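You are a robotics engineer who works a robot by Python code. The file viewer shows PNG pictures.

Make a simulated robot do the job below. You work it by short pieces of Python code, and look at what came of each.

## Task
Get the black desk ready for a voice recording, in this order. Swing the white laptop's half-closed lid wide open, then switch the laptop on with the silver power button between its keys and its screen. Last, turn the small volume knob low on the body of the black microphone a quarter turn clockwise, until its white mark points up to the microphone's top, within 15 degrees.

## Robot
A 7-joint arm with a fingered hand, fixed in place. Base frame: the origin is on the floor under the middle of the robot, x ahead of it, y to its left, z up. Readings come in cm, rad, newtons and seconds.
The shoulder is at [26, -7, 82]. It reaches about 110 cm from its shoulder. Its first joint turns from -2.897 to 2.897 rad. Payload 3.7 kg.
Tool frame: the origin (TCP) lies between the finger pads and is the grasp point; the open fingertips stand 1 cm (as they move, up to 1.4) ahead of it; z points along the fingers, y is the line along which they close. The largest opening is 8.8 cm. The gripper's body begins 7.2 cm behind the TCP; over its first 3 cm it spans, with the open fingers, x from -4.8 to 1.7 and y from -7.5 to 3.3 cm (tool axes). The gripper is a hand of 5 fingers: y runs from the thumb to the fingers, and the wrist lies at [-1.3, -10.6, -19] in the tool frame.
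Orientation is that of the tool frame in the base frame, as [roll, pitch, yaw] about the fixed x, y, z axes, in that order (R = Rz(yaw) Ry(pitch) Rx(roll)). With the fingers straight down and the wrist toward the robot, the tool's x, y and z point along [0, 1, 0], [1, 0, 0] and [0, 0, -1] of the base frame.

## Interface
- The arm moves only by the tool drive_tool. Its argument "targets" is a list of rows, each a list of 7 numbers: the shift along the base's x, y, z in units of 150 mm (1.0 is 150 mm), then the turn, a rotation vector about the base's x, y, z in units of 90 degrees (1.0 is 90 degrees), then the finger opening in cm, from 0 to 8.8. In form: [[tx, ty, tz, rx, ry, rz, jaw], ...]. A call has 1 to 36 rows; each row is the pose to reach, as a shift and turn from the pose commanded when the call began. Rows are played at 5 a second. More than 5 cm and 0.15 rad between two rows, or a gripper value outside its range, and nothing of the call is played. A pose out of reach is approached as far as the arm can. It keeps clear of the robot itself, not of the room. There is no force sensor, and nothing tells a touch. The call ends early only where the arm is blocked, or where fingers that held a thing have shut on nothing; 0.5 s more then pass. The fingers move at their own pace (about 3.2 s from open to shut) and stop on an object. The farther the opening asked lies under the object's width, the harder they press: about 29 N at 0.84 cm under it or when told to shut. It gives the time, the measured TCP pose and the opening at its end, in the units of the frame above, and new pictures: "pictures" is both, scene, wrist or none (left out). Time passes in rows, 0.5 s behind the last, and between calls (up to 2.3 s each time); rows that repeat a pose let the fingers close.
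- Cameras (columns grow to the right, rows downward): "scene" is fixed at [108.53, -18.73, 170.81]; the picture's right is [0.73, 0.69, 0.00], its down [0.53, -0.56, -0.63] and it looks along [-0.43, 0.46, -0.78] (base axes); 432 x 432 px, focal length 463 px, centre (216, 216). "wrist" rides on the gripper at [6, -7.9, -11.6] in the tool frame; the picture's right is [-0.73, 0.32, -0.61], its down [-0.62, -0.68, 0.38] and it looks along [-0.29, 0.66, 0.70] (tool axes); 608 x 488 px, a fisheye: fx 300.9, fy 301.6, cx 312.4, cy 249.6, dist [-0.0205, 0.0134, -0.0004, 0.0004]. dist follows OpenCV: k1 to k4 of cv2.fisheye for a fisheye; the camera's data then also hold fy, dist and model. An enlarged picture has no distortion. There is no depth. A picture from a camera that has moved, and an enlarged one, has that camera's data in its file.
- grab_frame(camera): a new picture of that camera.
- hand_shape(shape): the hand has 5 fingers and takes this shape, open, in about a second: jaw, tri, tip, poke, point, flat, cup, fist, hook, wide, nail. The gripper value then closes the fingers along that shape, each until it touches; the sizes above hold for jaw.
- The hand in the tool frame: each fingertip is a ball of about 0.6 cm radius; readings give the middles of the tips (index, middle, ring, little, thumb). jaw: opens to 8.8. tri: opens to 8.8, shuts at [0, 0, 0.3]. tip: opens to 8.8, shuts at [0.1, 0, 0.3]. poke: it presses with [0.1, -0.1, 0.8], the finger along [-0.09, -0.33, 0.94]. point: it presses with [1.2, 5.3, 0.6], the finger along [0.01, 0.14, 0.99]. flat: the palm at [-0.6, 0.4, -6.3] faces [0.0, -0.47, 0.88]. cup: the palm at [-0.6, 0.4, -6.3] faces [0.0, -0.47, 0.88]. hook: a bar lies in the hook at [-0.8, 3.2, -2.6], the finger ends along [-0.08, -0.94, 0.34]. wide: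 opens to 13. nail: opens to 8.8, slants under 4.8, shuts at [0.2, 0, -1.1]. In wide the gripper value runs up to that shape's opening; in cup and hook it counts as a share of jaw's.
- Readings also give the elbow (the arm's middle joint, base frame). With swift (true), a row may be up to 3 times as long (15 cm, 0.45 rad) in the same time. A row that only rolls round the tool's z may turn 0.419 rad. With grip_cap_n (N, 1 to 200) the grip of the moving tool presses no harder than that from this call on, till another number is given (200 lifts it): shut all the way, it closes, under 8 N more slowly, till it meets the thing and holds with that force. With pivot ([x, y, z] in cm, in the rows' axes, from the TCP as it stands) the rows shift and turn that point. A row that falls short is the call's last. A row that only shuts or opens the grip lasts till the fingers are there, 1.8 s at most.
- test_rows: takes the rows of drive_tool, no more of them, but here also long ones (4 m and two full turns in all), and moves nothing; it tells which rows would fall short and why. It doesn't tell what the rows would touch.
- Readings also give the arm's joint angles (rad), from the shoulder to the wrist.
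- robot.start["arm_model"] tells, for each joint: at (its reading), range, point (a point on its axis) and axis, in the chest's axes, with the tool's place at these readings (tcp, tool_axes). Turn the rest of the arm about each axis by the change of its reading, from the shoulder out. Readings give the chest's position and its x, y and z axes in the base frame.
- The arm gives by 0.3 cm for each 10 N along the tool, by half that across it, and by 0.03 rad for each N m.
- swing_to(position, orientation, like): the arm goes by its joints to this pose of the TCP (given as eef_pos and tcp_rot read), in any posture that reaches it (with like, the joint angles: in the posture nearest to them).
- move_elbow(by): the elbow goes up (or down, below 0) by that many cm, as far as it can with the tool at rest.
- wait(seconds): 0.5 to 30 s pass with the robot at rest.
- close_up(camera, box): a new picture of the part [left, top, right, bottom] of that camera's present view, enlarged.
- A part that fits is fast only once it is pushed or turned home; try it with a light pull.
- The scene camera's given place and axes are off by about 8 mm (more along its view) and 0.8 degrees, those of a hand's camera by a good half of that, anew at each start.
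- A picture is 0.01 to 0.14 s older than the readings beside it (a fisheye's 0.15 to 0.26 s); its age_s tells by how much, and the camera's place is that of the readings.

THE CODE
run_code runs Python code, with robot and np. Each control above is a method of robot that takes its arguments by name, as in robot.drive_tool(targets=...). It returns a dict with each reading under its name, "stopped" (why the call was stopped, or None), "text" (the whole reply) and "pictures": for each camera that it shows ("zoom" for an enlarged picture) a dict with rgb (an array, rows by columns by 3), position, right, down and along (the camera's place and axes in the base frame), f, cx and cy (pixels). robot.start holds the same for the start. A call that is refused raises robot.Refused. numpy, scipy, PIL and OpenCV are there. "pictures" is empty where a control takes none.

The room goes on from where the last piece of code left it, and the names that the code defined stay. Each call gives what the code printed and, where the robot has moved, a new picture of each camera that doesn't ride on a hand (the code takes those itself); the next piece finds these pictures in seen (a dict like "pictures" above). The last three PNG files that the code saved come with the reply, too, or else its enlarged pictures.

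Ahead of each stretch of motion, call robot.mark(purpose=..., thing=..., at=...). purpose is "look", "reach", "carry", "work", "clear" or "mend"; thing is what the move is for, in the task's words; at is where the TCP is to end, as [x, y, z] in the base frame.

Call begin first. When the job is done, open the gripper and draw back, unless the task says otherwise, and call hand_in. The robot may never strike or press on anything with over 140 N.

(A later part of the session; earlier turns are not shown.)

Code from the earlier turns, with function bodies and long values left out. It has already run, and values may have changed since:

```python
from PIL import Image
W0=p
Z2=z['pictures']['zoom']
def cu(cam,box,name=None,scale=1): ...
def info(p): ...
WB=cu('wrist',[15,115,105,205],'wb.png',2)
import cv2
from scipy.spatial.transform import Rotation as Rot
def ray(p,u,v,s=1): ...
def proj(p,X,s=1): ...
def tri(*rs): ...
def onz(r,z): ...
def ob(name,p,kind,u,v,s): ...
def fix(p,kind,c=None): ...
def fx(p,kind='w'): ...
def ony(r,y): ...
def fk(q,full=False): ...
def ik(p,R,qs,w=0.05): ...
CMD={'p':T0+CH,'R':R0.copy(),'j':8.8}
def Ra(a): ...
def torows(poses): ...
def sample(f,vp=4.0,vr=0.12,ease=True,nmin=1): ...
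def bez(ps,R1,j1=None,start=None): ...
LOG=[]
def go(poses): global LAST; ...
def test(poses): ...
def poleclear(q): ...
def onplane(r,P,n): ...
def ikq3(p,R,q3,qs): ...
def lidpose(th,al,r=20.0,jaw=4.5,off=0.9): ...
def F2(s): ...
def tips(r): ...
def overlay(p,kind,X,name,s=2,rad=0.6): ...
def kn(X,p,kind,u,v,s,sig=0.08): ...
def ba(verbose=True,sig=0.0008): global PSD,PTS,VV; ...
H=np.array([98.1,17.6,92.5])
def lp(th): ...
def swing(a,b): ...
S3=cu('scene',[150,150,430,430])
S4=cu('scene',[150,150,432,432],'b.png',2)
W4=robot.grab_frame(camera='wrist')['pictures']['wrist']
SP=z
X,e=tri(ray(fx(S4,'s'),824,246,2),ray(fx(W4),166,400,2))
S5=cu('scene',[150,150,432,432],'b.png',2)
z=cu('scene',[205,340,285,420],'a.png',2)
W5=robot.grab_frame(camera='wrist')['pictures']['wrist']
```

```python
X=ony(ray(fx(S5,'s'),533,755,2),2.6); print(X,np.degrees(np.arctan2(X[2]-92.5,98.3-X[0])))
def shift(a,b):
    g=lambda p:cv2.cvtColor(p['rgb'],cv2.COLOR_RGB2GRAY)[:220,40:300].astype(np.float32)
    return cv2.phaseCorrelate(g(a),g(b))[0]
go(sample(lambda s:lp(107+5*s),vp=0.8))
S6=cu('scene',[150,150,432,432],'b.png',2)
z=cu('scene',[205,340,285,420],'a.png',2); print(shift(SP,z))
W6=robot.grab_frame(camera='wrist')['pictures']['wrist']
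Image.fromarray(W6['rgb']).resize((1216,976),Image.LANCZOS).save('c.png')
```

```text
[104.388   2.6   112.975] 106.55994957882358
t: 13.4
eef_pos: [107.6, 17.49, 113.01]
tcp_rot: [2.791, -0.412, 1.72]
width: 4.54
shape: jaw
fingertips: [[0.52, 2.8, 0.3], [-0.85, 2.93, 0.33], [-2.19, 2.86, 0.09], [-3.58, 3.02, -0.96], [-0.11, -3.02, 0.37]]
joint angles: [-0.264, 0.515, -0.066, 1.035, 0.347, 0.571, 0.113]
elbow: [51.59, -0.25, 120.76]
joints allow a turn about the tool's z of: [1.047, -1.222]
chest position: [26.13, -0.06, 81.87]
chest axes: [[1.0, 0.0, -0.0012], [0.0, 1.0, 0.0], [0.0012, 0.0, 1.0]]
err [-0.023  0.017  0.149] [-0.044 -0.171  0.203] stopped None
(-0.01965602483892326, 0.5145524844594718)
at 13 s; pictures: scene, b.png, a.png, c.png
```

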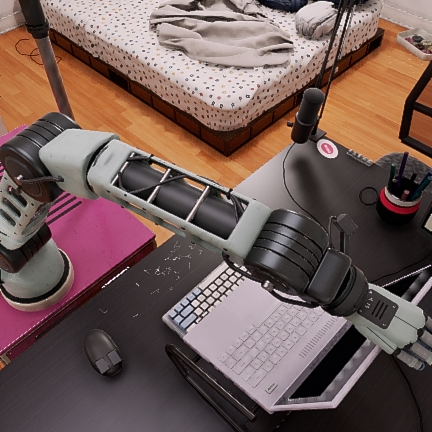

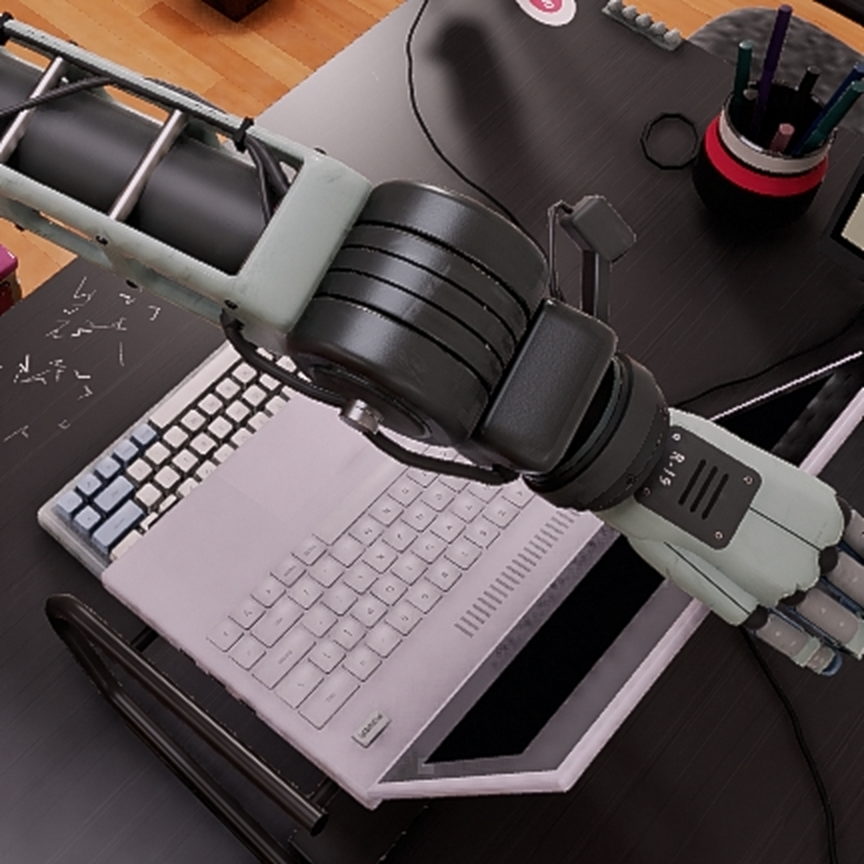

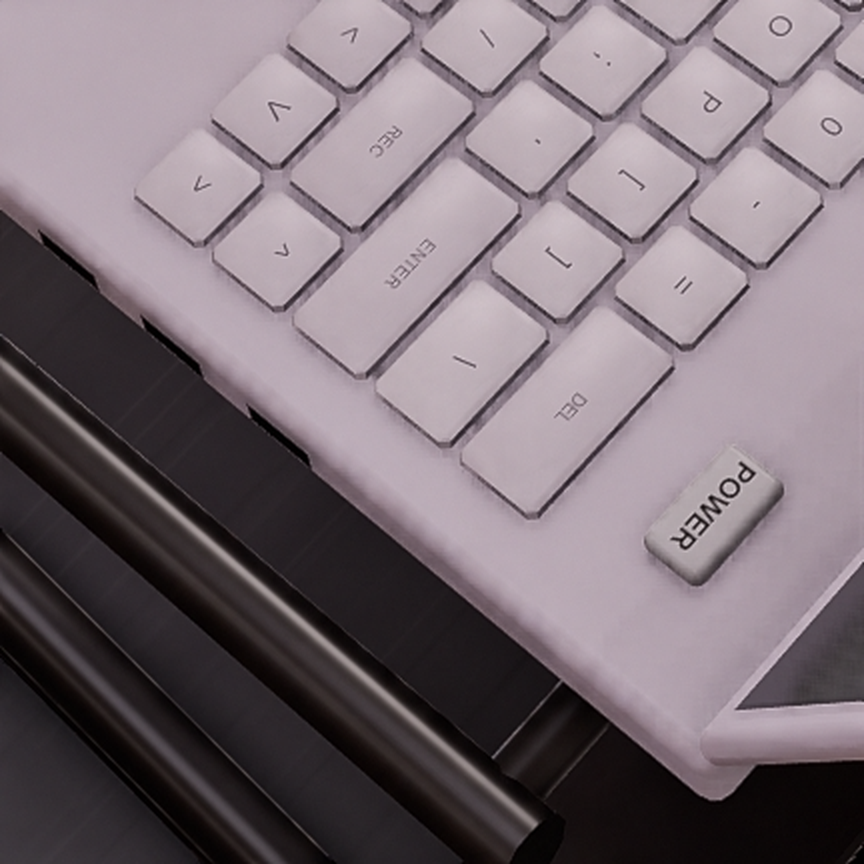

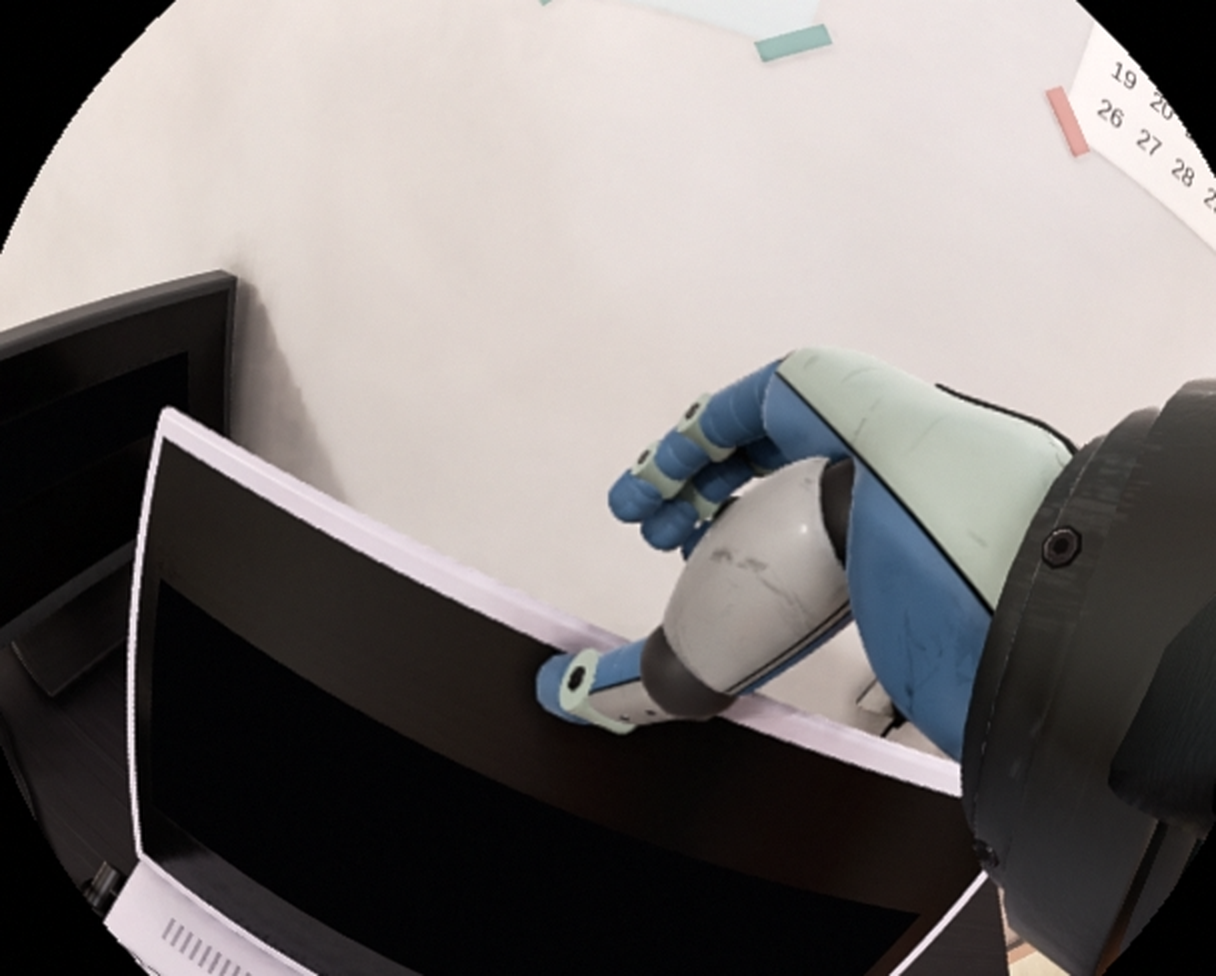

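```python
X=ony(ray(fx(S6,'s'),562,790,2),2.6); print(X,np.degrees(np.arctan2(X[2]-92.5,98.3-X[0])))
BT=PTS['lpow'].copy(); nb=np.array([-np.sin(np.radians(13.6)),0,np.cos(np.radians(13.6))])
Rp=Ra(68)
hov=BT+nb*9-Rp@np.array([0.1,-0.1,0.8])
c=CMD['p']
F=bez([c+[-2.5,0,6.5],c+[-15,-5,7],hov+nb*8,hov],Rp)
P=sample(F,vp=3.5)
ft=np.array(LAST['fingertips'])
def lidd(Y):
    a=np.array([98.4,92.5]);b=X[[0,2]];y=Y[[0,2]];t=np.clip((y-a)@(b-a)/((b-a)@(b-a)),0,1);return np.linalg.norm(y-a-t*(b-a))
for s in np.linspace(0,0.5,11):
    p,R,j=F(s); print(round(s,2),p,np.round([lidd(p+R@t) for t in ft],1))
test(P)
```

```text
[105.972   2.6   112.167] 111.31015763723939
0.0 [107.623  17.473 112.861] [4.6 4.7 4.7 4.8 0.8]
0.05 [106.984  17.4   114.069] [4.6 4.6 4.4 4.7 1.8]
0.1 [106.105  17.186 115.083] [4.7 4.5 4.3 4.6 3.1]
0.15 [105.045  16.843 115.892] [4.9 4.6 4.3 4.8 4.4]
0.2 [103.855  16.381 116.489] [5.2 4.8 4.5 5.1 5.7]
0.25 [102.583  15.813 116.868] [5.6 5.1 4.9 5.5 7. ]
0.3 [101.275  15.152 117.026] [6.  5.6 5.4 6.  8.2]
0.35 [ 99.969  14.412 116.965] [6.5 6.1 6.  6.5 9.4]
0.4 [ 98.7    13.607 116.687] [ 7.   6.6  6.5  7.1 10.4]
0.45 [ 97.499  12.754 116.198] [ 7.5  7.2  7.1  7.6 11.4]
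0.5 [ 96.393  11.87  115.507] [ 8.   7.7  7.7  8.2 12.2]
every row is in reach
fingertips at the last pose, as now bent (base frame): [[95.9, 6.0, 102.3], [96.0, 4.6, 102.3], [95.8, 3.2, 102.6], [95.6, 1.9, 103.6], [90.5, 5.5, 100.1]]
at 13 s; pictures: scene
```

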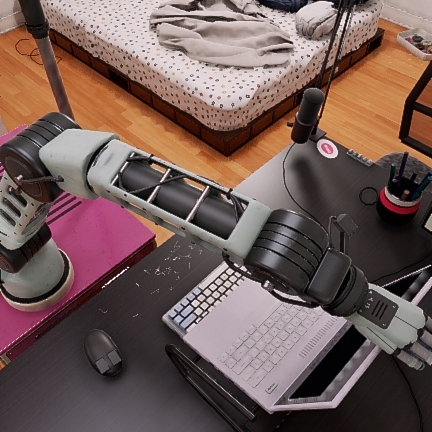

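```python
hov=BT+nb*7-Rp@np.array([0.1,-0.1,0.8])
F=bez([c+[-3,0,4.5],c+[-13,-5,4.5],hov+nb*8,hov],Rp)
print(min(min(lidd(F(s)[0]+F(s)[1]@t) for t in ft[:4]) for s in np.linspace(0,1,41)))
robot.mark(purpose='reach',thing="silver power button",at=[float(v) for v in hov])
go(sample(F,vp=3.5))
r=robot.hand_shape(shape='poke'); print(r['text']); LAST=r
W7=robot.grab_frame(camera='wrist')['pictures']['wrist']
Image.fromarray(W7['rgb']).resize((1216,976),Image.LANCZOS).save('c.png')
S7=cu('scene',[200,320,310,430]); overlay(S7,'s',tips(r),'a.png')
```

```text
3.347356021939814
t: 16.2
eef_pos: [93.56, 5.43, 99.5]
tcp_rot: [2.759, -0.002, 1.571]
width: 4.49
shape: jaw
fingertips: [[0.52, 2.8, 0.3], [-0.85, 2.93, 0.33], [-2.19, 2.86, 0.09], [-3.58, 3.02, -0.96], [-0.02, -2.97, 0.33]]
joint angles: [-0.744, 0.218, -0.614, 1.831, -0.433, 0.127, 0.609]
elbow: [37.6, 0.37, 126.69]
joints allow a turn about the tool's z of: [3.142, 0.0]
chest position: [26.13, -0.07, 81.87]
chest axes: [[1.0, 0.0, -0.0011], [0.0, 1.0, 0.0], [0.0011, 0.0, 1.0]]
err [-0.101 -0.112 -0.062] [0.115 0.079 0.012] stopped None
t: 17.8
eef_pos: [93.56, 5.44, 99.52]
tcp_rot: [2.759, -0.002, 1.571]
width: 0.01
shape: poke
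fingertips: [[0.24, 0.52, 0.44], [-0.66, -0.14, -3.9], [-2.07, -0.61, -4.08], [-3.36, -0.68, -4.56], [0.98, 0.18, -3.16]]
joint angles: [-0.744, 0.216, -0.614, 1.831, -0.433, 0.127, 0.609]
elbow: [37.6, 0.37, 126.69]
chest position: [26.13, -0.06, 81.87]
chest axes: [[1.0, 0.0, -0.0011], [0.0, 1.0, 0.0], [0.0011, 0.0, 1.0]]
at 18 s; pictures: scene, c.png, a.png
```

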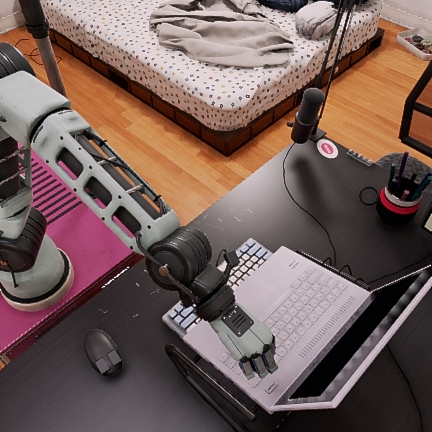

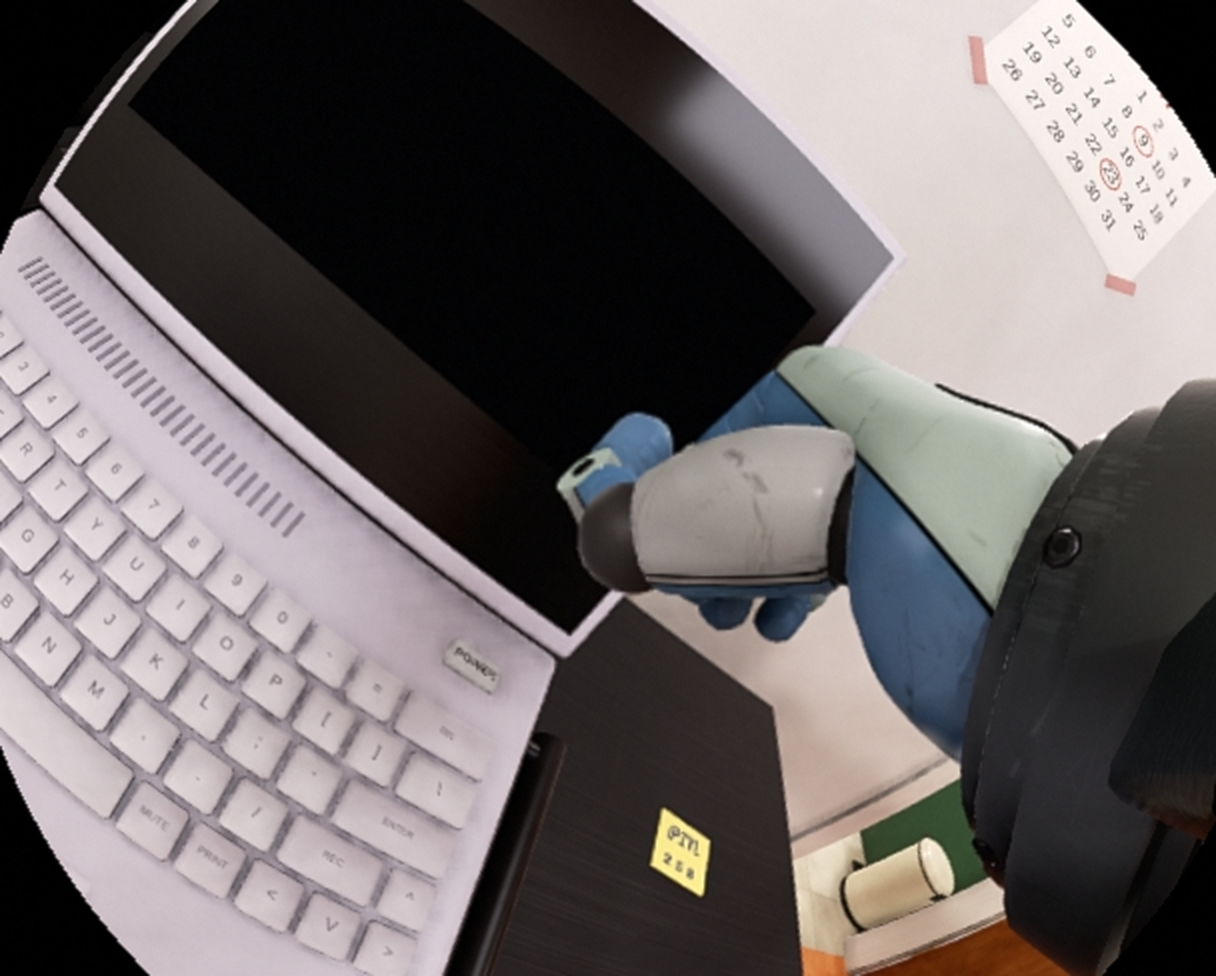

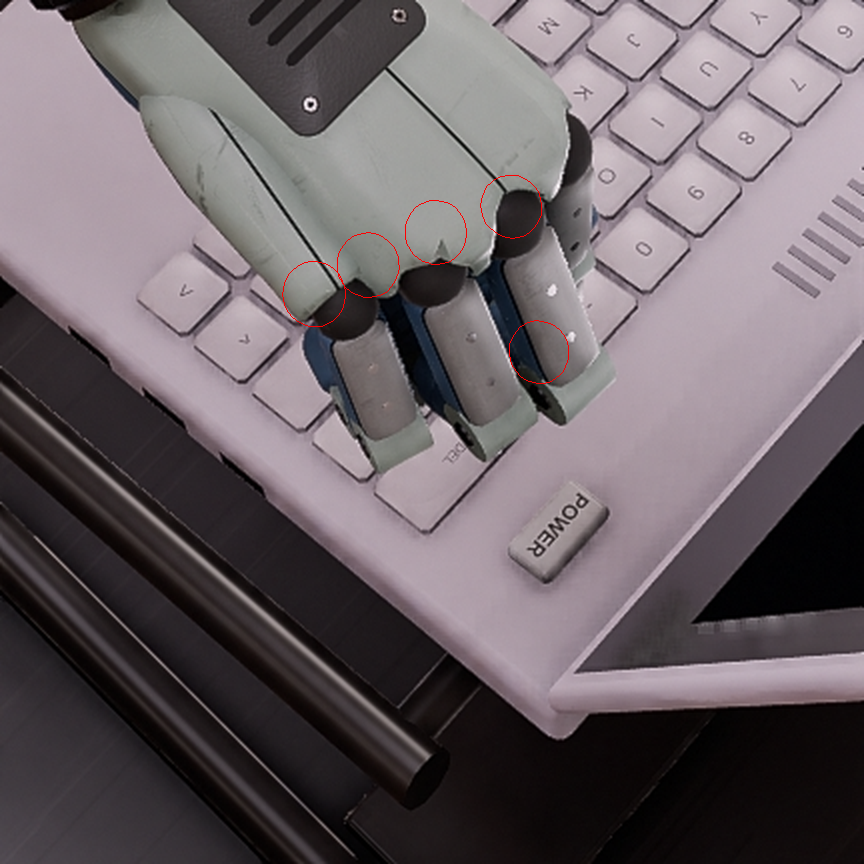

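```python
V7=cu('wrist',[125,290,295,460],'a.png',2)
V7f=cu('wrist',[260,180,420,340]); overlay(V7f,'w',tips(LAST),'b.png')
for n in('lpow','lDEL','lP','lREC','l<','lrearR'): print(n,proj(fx(V7),PTS[n],2))
```

```text
lpow [[926.328 205.104]]
lDEL [[843.111 393.507]]
lP [[348.054 299.363]]
lREC [[442.966 846.362]]
l< [[ 171.257 1062.488]]
lrearR [[1123.752  185.619]]
at 18 s; pictures: a.png, b.png
```

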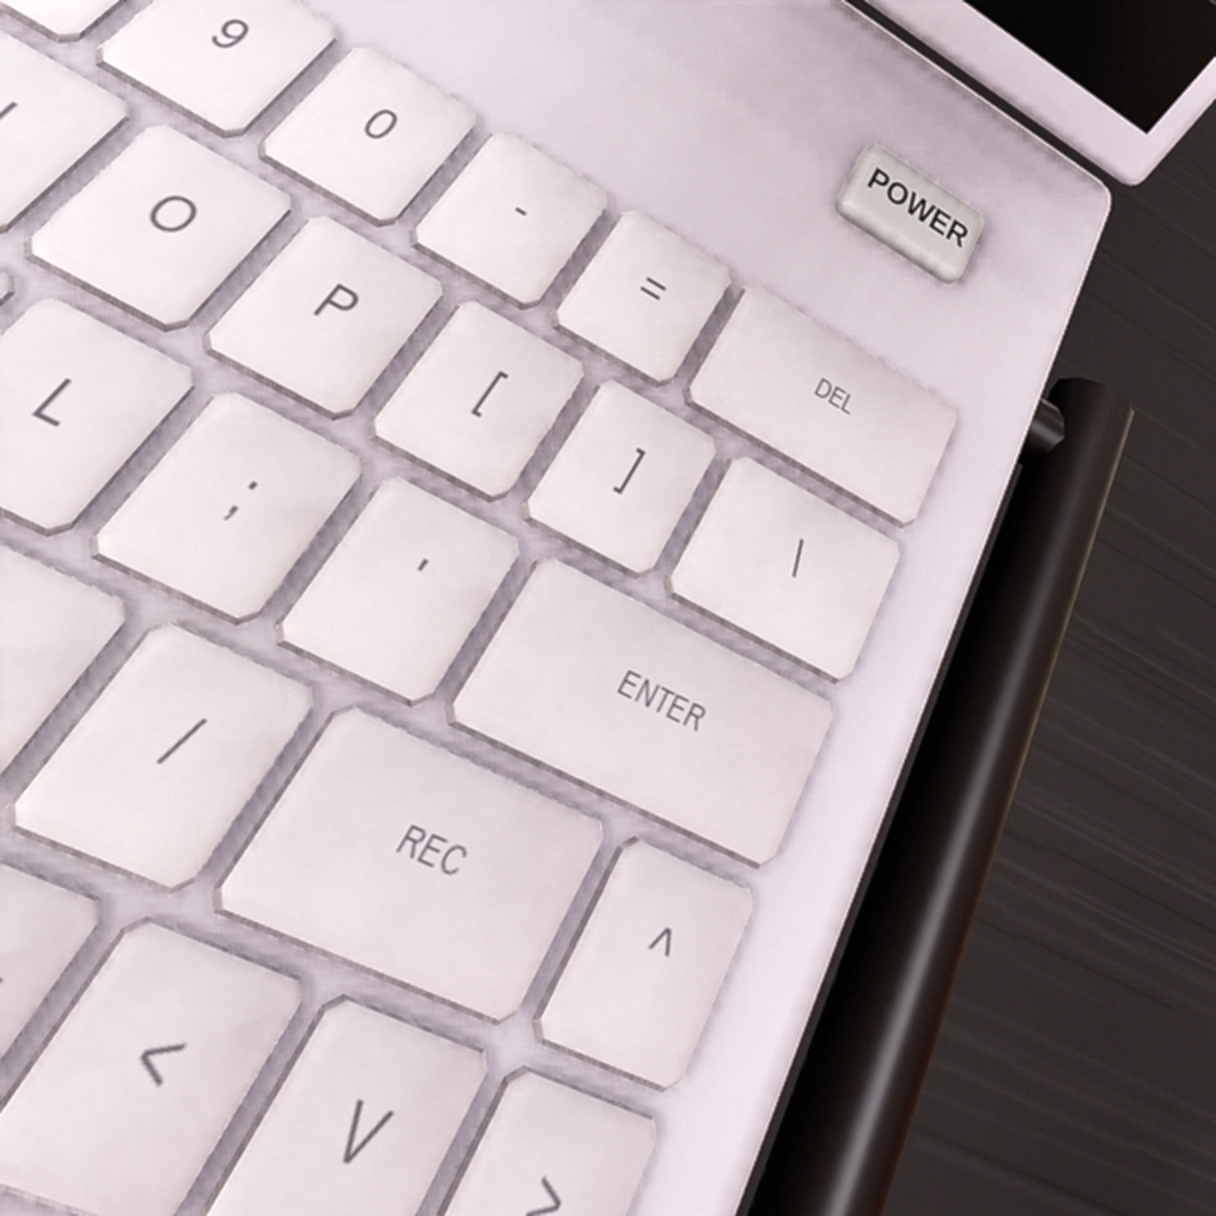

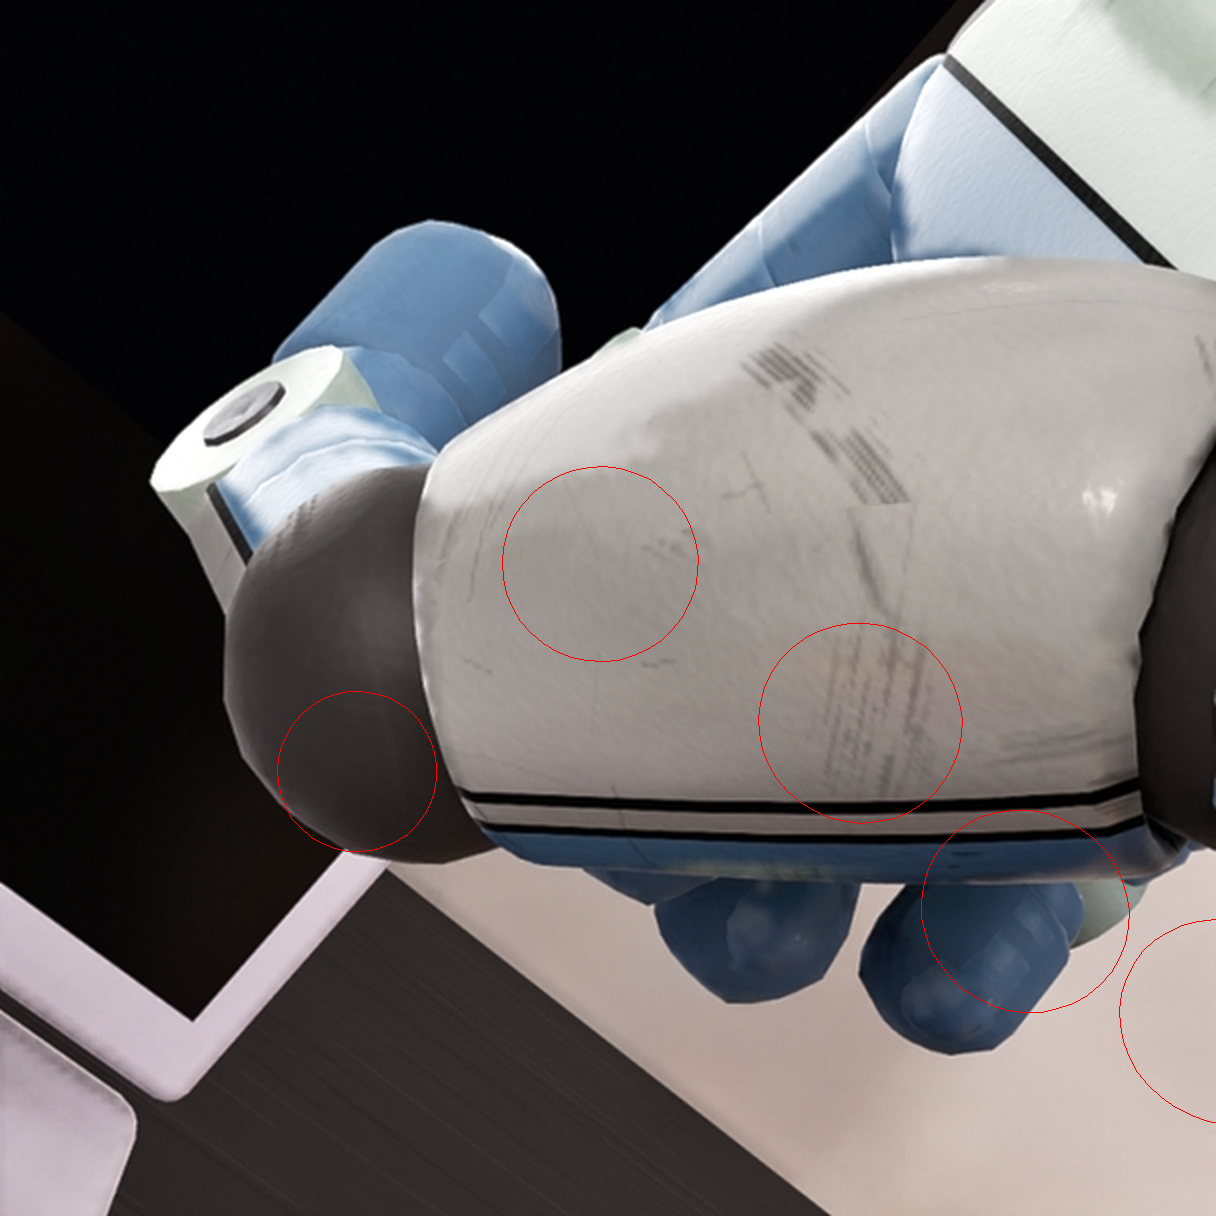

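```python
for n,a in {'lpow':(918,207),'lDEL':(834,396),'lP':(336,304),'lREC':(431,851),'l<':(161,1060),'l>':(536,1203)}.items(): ob(n,V7,'w',*a,2)
ba()
BT=PTS['lpow'].copy(); print(BT,PSD['lpow'])
tipc=np.array([0.15,0.1,0.3])
def pk(h): return BT+nb*(h+0.6)-Rp@tipc
CMD['j']=8.8
robot.mark(purpose='reach',thing="silver power button",at=[float(v) for v in pk(0)])
go(sample(bez([pk(2.0)],Rp,8.8),vp=2))
V8=cu('wrist',[215,190,395,370]); overlay(V8,'w',tips(LAST),'b.png')
S8=cu('scene',[215,335,305,425]); overlay(S8,'s',tips(LAST),'a.png')
```

```text
w [-0.058  0.543 -0.751] [-0.172 -0.107  0.171] sd [0.055 0.059 0.11 ] [0.125 0.109 0.177]
s [-0.294  0.517 -0.579] [ 0.148 -1.388 -0.371] desk 74.82334646706343 0.1651515666109528
rms 0.4853121870435306 bad [] kn [0.33  1.204 1.254 1.024 0.766 0.126 0.836 1.865 1.503]
 view [ 0.002  0.009 -0.002] [-0.017  0.007  0.007]
 view [-0.004 -0.022  0.035] [0.1   0.033 0.064]
 view [-0.016  0.014 -0.059] [-0.077 -0.043 -0.006]
 view [0.034 0.002 0.   ] [-0.004  0.032 -0.039]
[95.447  5.687 91.9  ] [0.114 0.076 0.097]
t: 19.2
eef_pos: [94.34, 5.31, 94.55]
tcp_rot: [2.759, -0.002, 1.571]
width: 0.01
shape: poke
fingertips: [[0.2, 0.08, 0.31], [-0.76, -0.3, -4.05], [-2.08, -0.54, -4.54], [-3.12, -0.72, -5.23], [0.51, -0.31, -3.51]]
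joint angles: [-0.777, 0.293, -0.679, 1.88, -0.424, 0.014, 0.644]
elbow: [39.75, 2.78, 125.56]
joints allow a turn about the tool's z of: [3.316, 0.0]
chest position: [26.13, -0.06, 81.87]
chest axes: [[1.0, 0.0, -0.0011], [0.0, 1.0, 0.0], [0.0011, 0.0, 1.0]]
err [-0.291 -0.227 -0.117] [0.115 0.079 0.012] stopped None
at 19 s; pictures: scene, b.png, a.png
```

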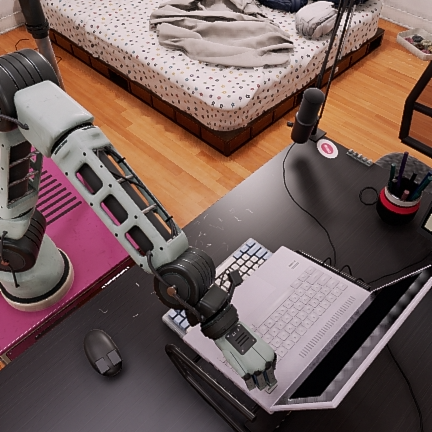

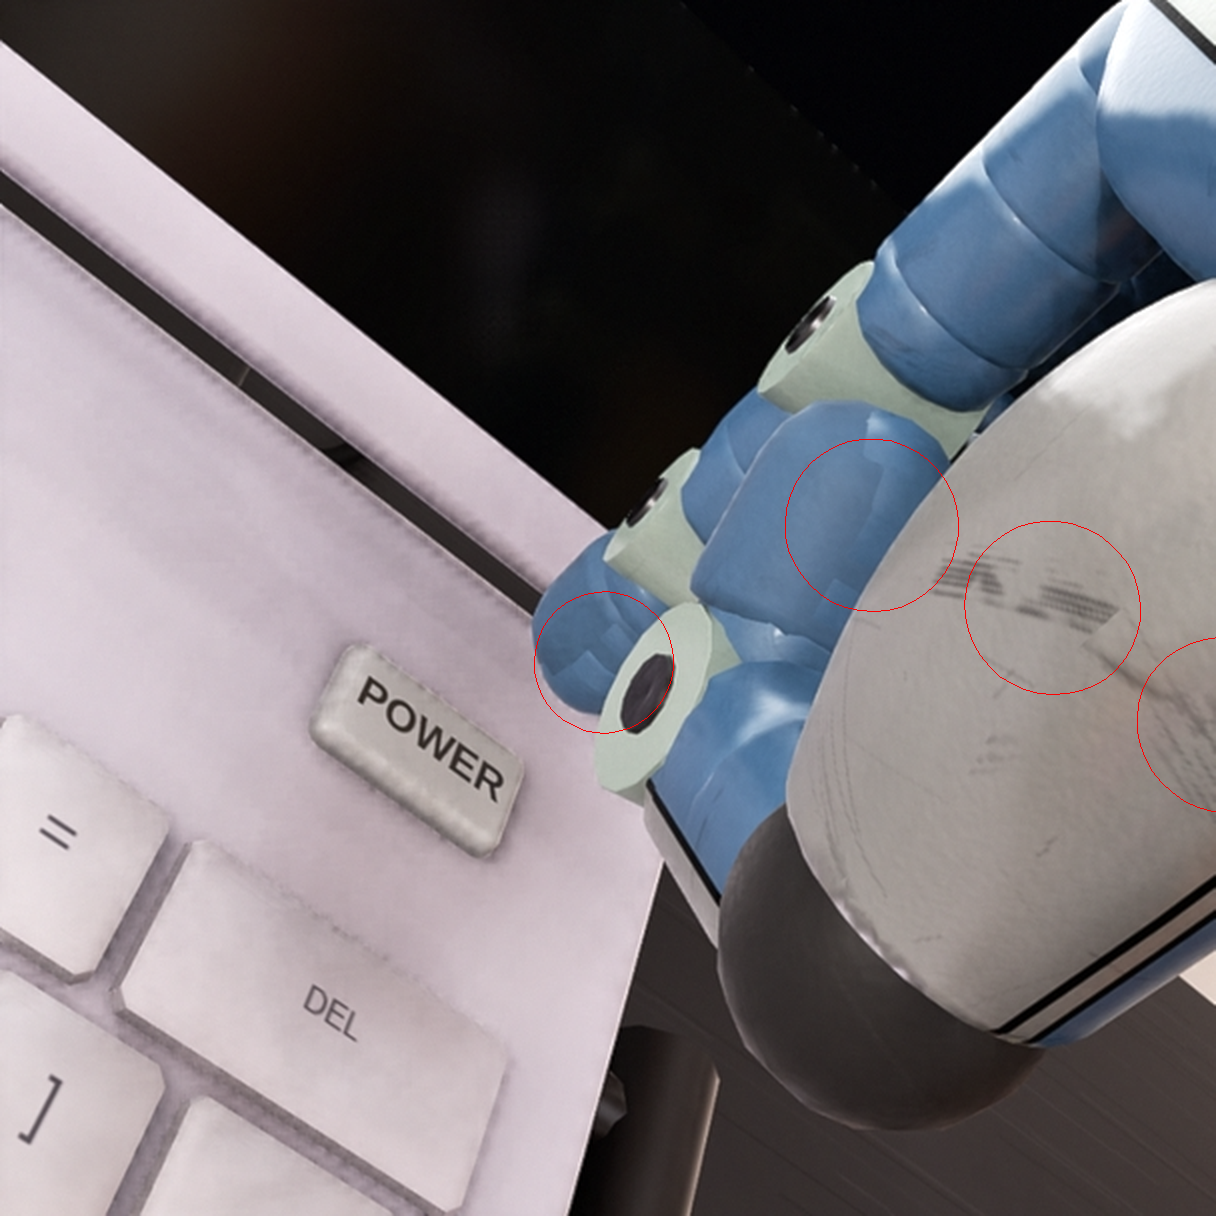

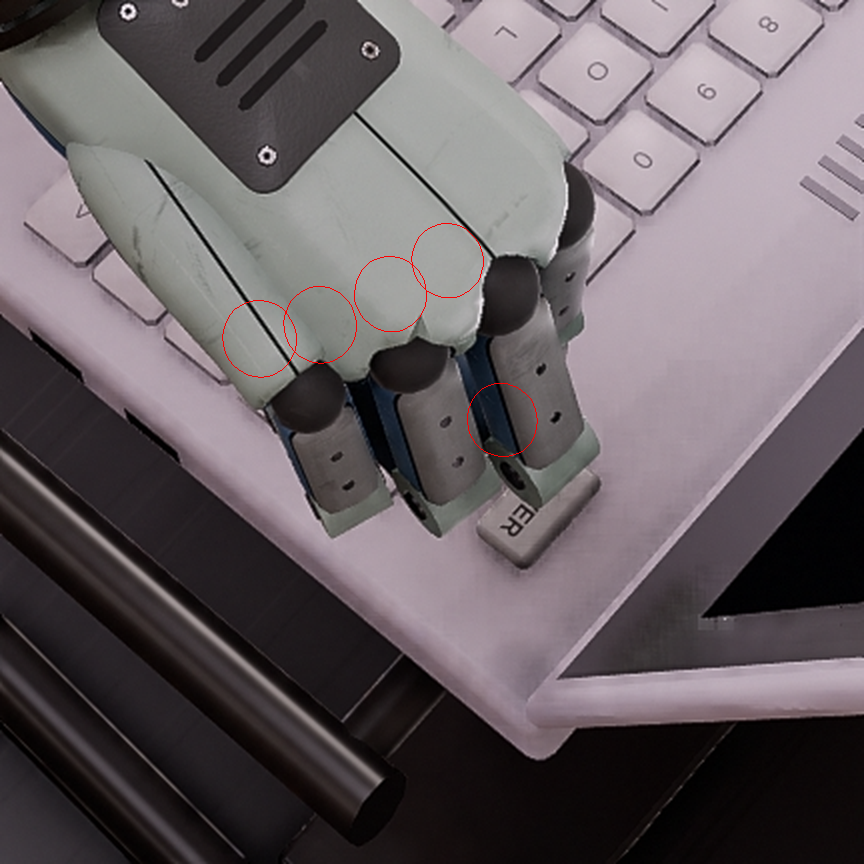

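```python
print(proj(fx(V8),BT,2),proj(fx(V8),PTS['lDEL'],2))
A0=np.stack([W0['right'],W0['down'],W0['along']],1)
Rs=Rot.from_euler('xyz',robot.start['tcp_rot']).as_matrix()
CT=Rs.T@(W0['position']-np.array(robot.start['eef_pos'])); CR=Rs.T@A0
print(CT)
def tcp_of(p):
    R=np.stack([p['right'],p['down'],p['along']],1)@CR.T; return p['position']-R@CT,R
print(tcp_of(V8)[0],LAST['eef_pos'],CMD['p'],fk(np.array(LAST['joint angles']))[0])
g=robot.grab_frame(camera='wrist'); print({k:v for k,v in g.items() if k!='pictures'}); print(tcp_of(g['pictures']['wrist'])[0])
t=tips(LAST)[0]; o,d=ray(fx(V8),603,642,2); t2=o+d*((t-o)@d); print(t,t2)
o,d=ray(fx(V8),430,738,2); b2=o+d*((BT-o)@d); print(BT,b2)
ub=np.array([nb[2],0,-nb[0]])
for tt in(t,t2): print('along deck',(tt-b2)@ub,'y',(tt-b2)[1],'height',(tt-b2)@nb-0.6)
for c,r in LOG: print(np.array(r['eef_pos'])-c['p'],fk(np.array(r['joint angles']))[0]-c['p'])
```

```text
[[432.338 731.13 ]] [[ 333.072 1003.675]]
[  5.815  -7.734 -11.755]
[94.408  5.468 94.511] [94.34, 5.31, 94.55] [94.631  5.537 94.667] [94.393  5.394 94.719]
{'stopped': None, 'text': 'taken', 'taken': ''}
[94.408  5.468 94.511]
[94.53   5.511 94.293] [94.632  5.615 94.381]
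[95.447  5.687 91.9  ] [95.402  5.667 91.852]
along deck -0.27419500301661315 y -0.1566735596784561 height 1.976952174822888
along deck -0.15471442064622842 y -0.05174145791827556 height 2.0385491894724925
[-0.122  0.312 -0.172] [-0.087  0.208 -0.035]
[ 0.075 -0.093 -0.202] [ 0.017  0.057 -0.   ]
[-0.074  0.107 -0.177] [-0.029  0.08   0.05 ]
[-0.005 -0.003 -0.063] [-0.044  0.166  0.103]
[ 0.085  0.097 -0.123] [ 0.041 -0.089  0.074]
[-0.023  0.017  0.149] [-0.167  0.058  0.329]
[-0.101 -0.112 -0.062] [-0.115 -0.045 -0.085]
[-0.291 -0.227 -0.117] [-0.238 -0.143  0.052]
at 19 s; pictures: none, as the robot has not moved
```

```python
c=CMD['p']+0.08*ub+[0,0.08,0]
robot.mark(purpose='work',thing="silver power button",at=[float(v) for v in c-nb*2.5])
go([(c-nb*h,Rp,8.8) for h in(0.5,1.2,1.8,2.2,2.5)])
V9=cu('wrist',[215,190,395,370],'b.png',2)
W9=robot.grab_frame(camera='wrist')['pictures']['wrist']
Image.fromarray(W9['rgb']).resize((1216,976),Image.LANCZOS).save('c.png')
```

```text
t: 20.4
eef_pos: [95.29, 5.66, 92.45]
tcp_rot: [2.758, -0.004, 1.573]
width: 0.01
shape: poke
fingertips: [[0.17, 0.01, 0.25], [-0.76, -0.3, -4.05], [-2.08, -0.54, -4.54], [-3.12, -0.72, -5.23], [0.51, -0.31, -3.51]]
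joint angles: [-0.771, 0.339, -0.684, 1.885, -0.41, -0.035, 0.651]
elbow: [41.03, 4.13, 124.72]
joints allow a turn about the tool's z of: [3.316, -0.175]
chest position: [26.11, -0.06, 81.87]
chest axes: [[1.0, 0.0, -0.0009], [0.0, 1.0, 0.0], [0.0009, 0.0, 1.0]]
err [-0.007  0.043  0.194] [0.229 0.022 0.126] stopped None
at 20 s; pictures: scene, b.png, c.png
```

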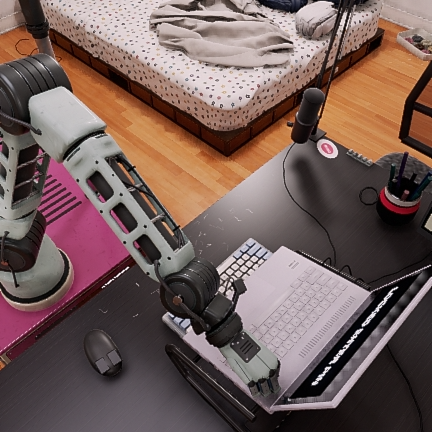

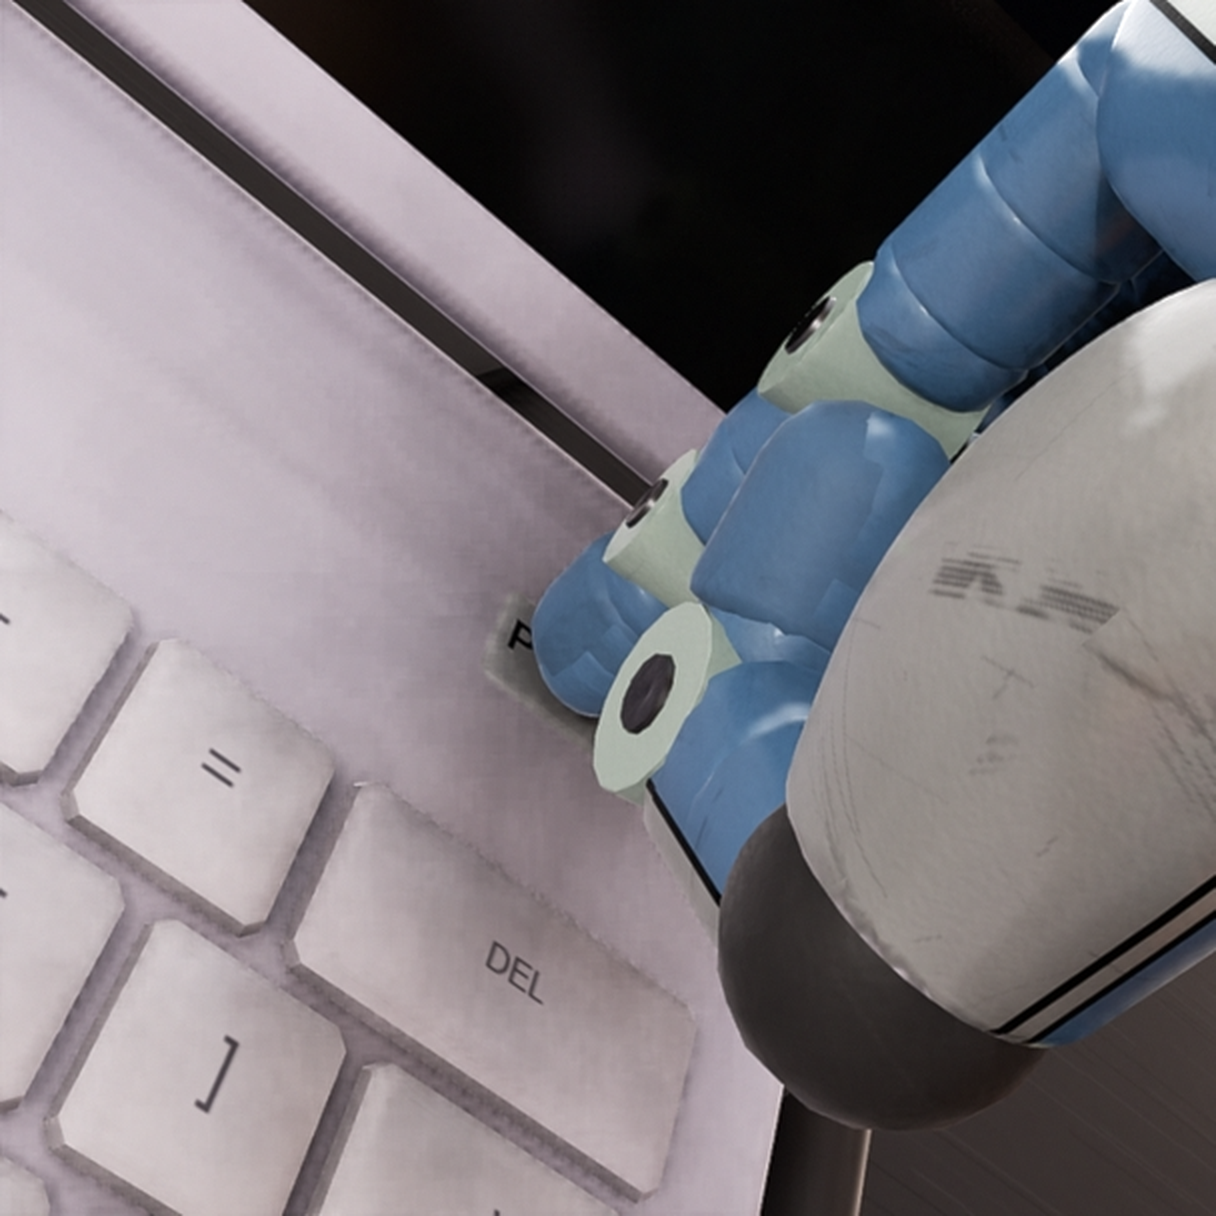

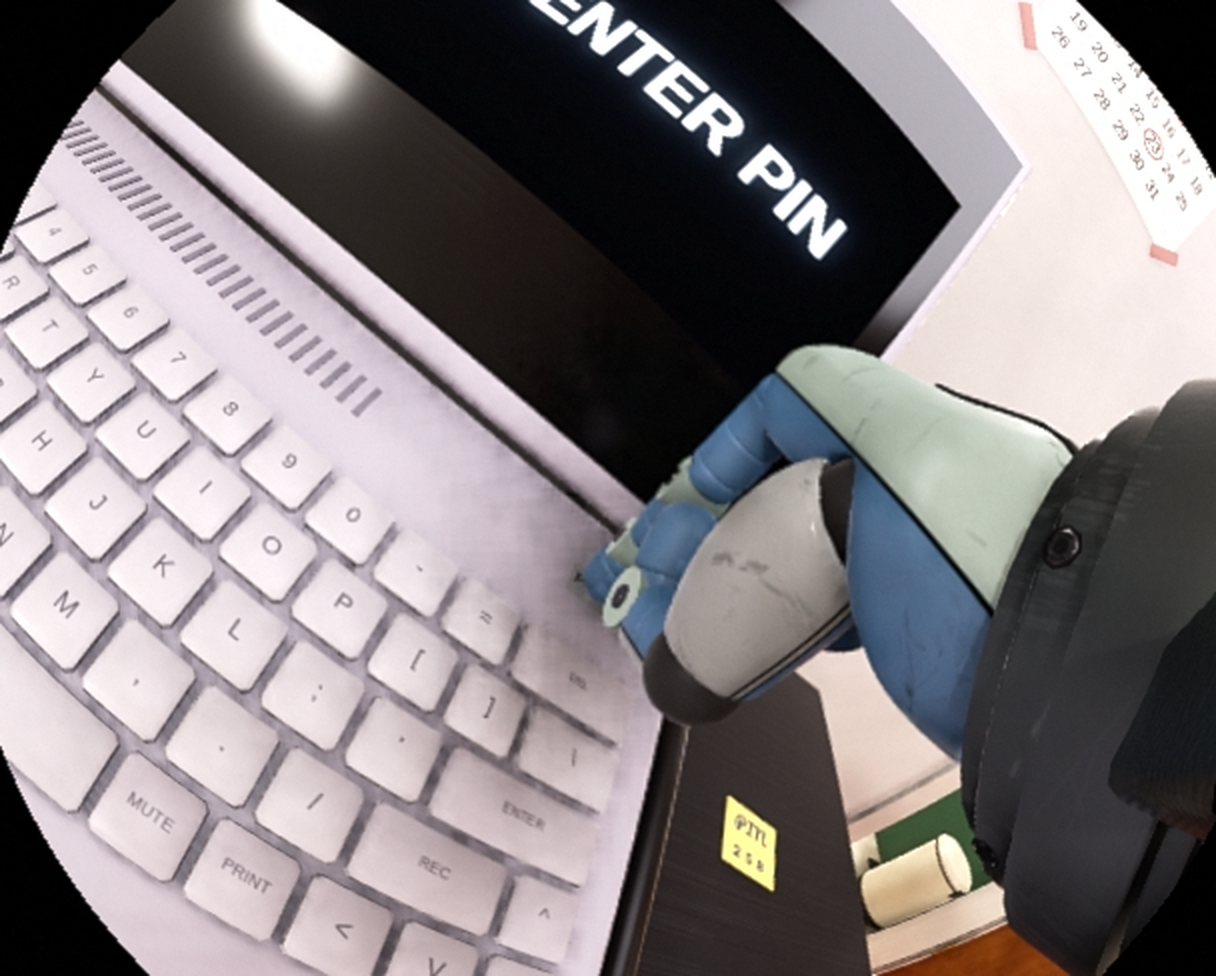

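```python
SM=cu('scene',[278,110,308,140],'a.png',2)
im=Image.fromarray(WB['rgb']).crop((270,410,350,490)).resize((960,960),Image.BICUBIC); im.save('b.png')
SM2=cu('scene',[260,0,420,160],'c.png',2)
print(PTS['mictop'])
```

```text
[54.679 71.016 96.245]
at 20 s; pictures: a.png, b.png, c.png
```

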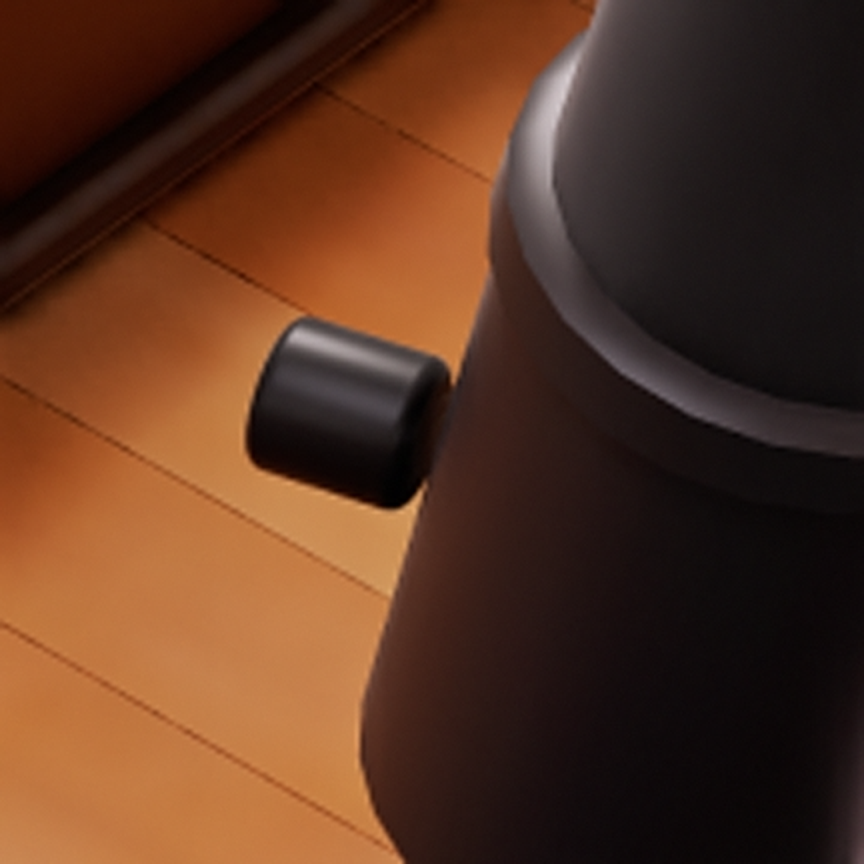

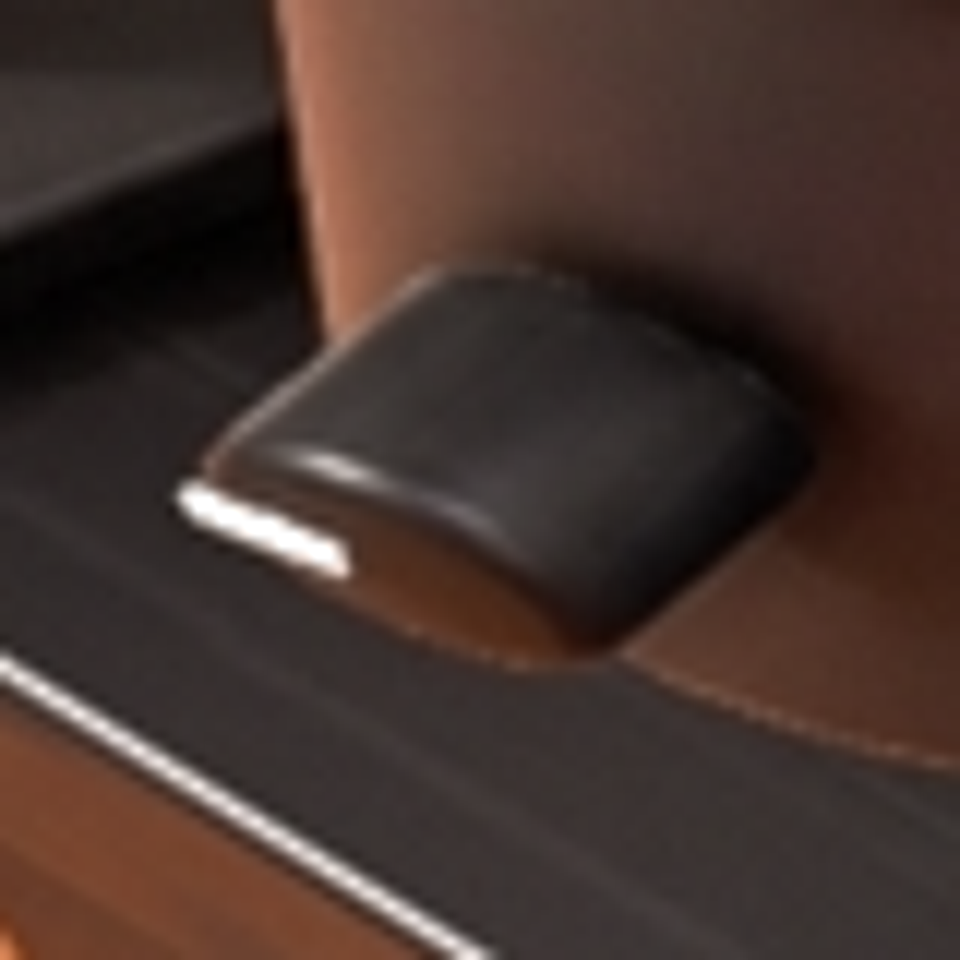

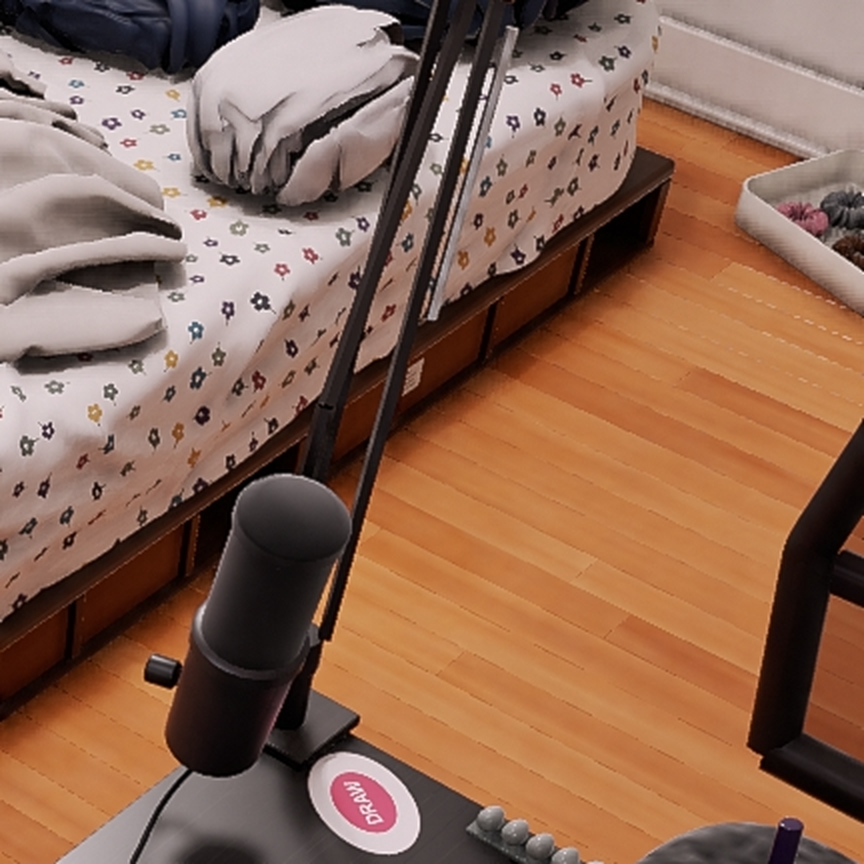

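```python
def unit(v): return np.array(v,float)/np.linalg.norm(v)
def midplane(p,e1,e2,s):
    ns=[]
    for e in(e1,e2):
        ns.append(unit(np.cross(ray(p,*e[0],s)[1],ray(p,*e[1],s)[1])))
    if ns[0]@ns[1]<0: ns[1]=-ns[1]
    return unit(ns[0]+ns[1]),ns
cw=lambda u,v:(270+u/12,410+v/12)
sm,wb,z2=fx(SM,'s'),fx(WB),fx(Z2,'s')
n1,a1=midplane(sm,((320,319),(430,356)),((262,468),(380,507)),2)
n2,a2=midplane(wb,(cw(230,435),cw(420,280)),(cw(625,655),cw(805,490)),1)
ax=unit(np.cross(n1,n2)); ax*=np.sign(ax[0]); print('knob axis in',ax)
KF,e=tri(ray(sm,272,388,2),ray(wb,*cw(405,555))); print(KF,e)
KB,e=tri(ray(sm,426,438,2),ray(wb,*cw(640,365))); print(KB,e,unit(KB-KF),np.linalg.norm(KB-KF))
print('radius',[(KF-sm['position'])@n for n in a1],[(KF-wb['position'])@n for n in a2])
m1,b1=midplane(z2,((178,122),(148,215)),((282,160),(248,250)),1)
m2,b2=midplane(wb,((568,555),(579,700)),((848,620),(840,755)),2)
up=unit(np.cross(m1,m2)); up*=np.sign(up[2]); print('mic up',up,up@ax)
MT=PTS['mictop']; print([(MT-z2['position'])@n for n in b1])
foot=MT+up*((KF-MT)@up); print(foot,unit(foot-KF),np.linalg.norm(foot-KF))
print('boom joint',tri(ray(wb,355,336,2),ray(fx(SM2,'s'),326,405,2)))
print('clamp post top',tri(ray(wb,420,688,2),ray(z2,252,228)))
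print('clamp corner',onz(ray(wb,310,765,2),75.4),onz(ray(wb,497,878,2),75.4))
```

```text
knob axis in [ 0.951  0.306 -0.038]
[48.008 70.004 83.419] [0.11, 0.11]
[49.565 70.502 83.337] [0.07, 0.07] [ 0.951  0.305 -0.05 ] 1.6363378291782253
radius [np.float64(0.701156600628648), np.float64(-0.8701566112126587)] [np.float64(0.8634102345021388), np.float64(-0.7612813408966025)]
mic up [ 0.168 -0.044  0.985] 0.10920336015320457
[np.float64(-2.756710677262684), np.float64(2.7138423846068993)]
[52.379 71.617 82.746] [ 0.929  0.343 -0.143] 4.707526511442937
boom joint (array([52.135, 76.251, 98.47 ]), [0.04, 0.04])
clamp post top (array([51.382, 79.774, 81.802]), [0.01, 0.01])
clamp corner [49.339 83.1   75.4  ] [49.441 77.399 75.4  ]
at 20 s; pictures: none, as the robot has not moved
```

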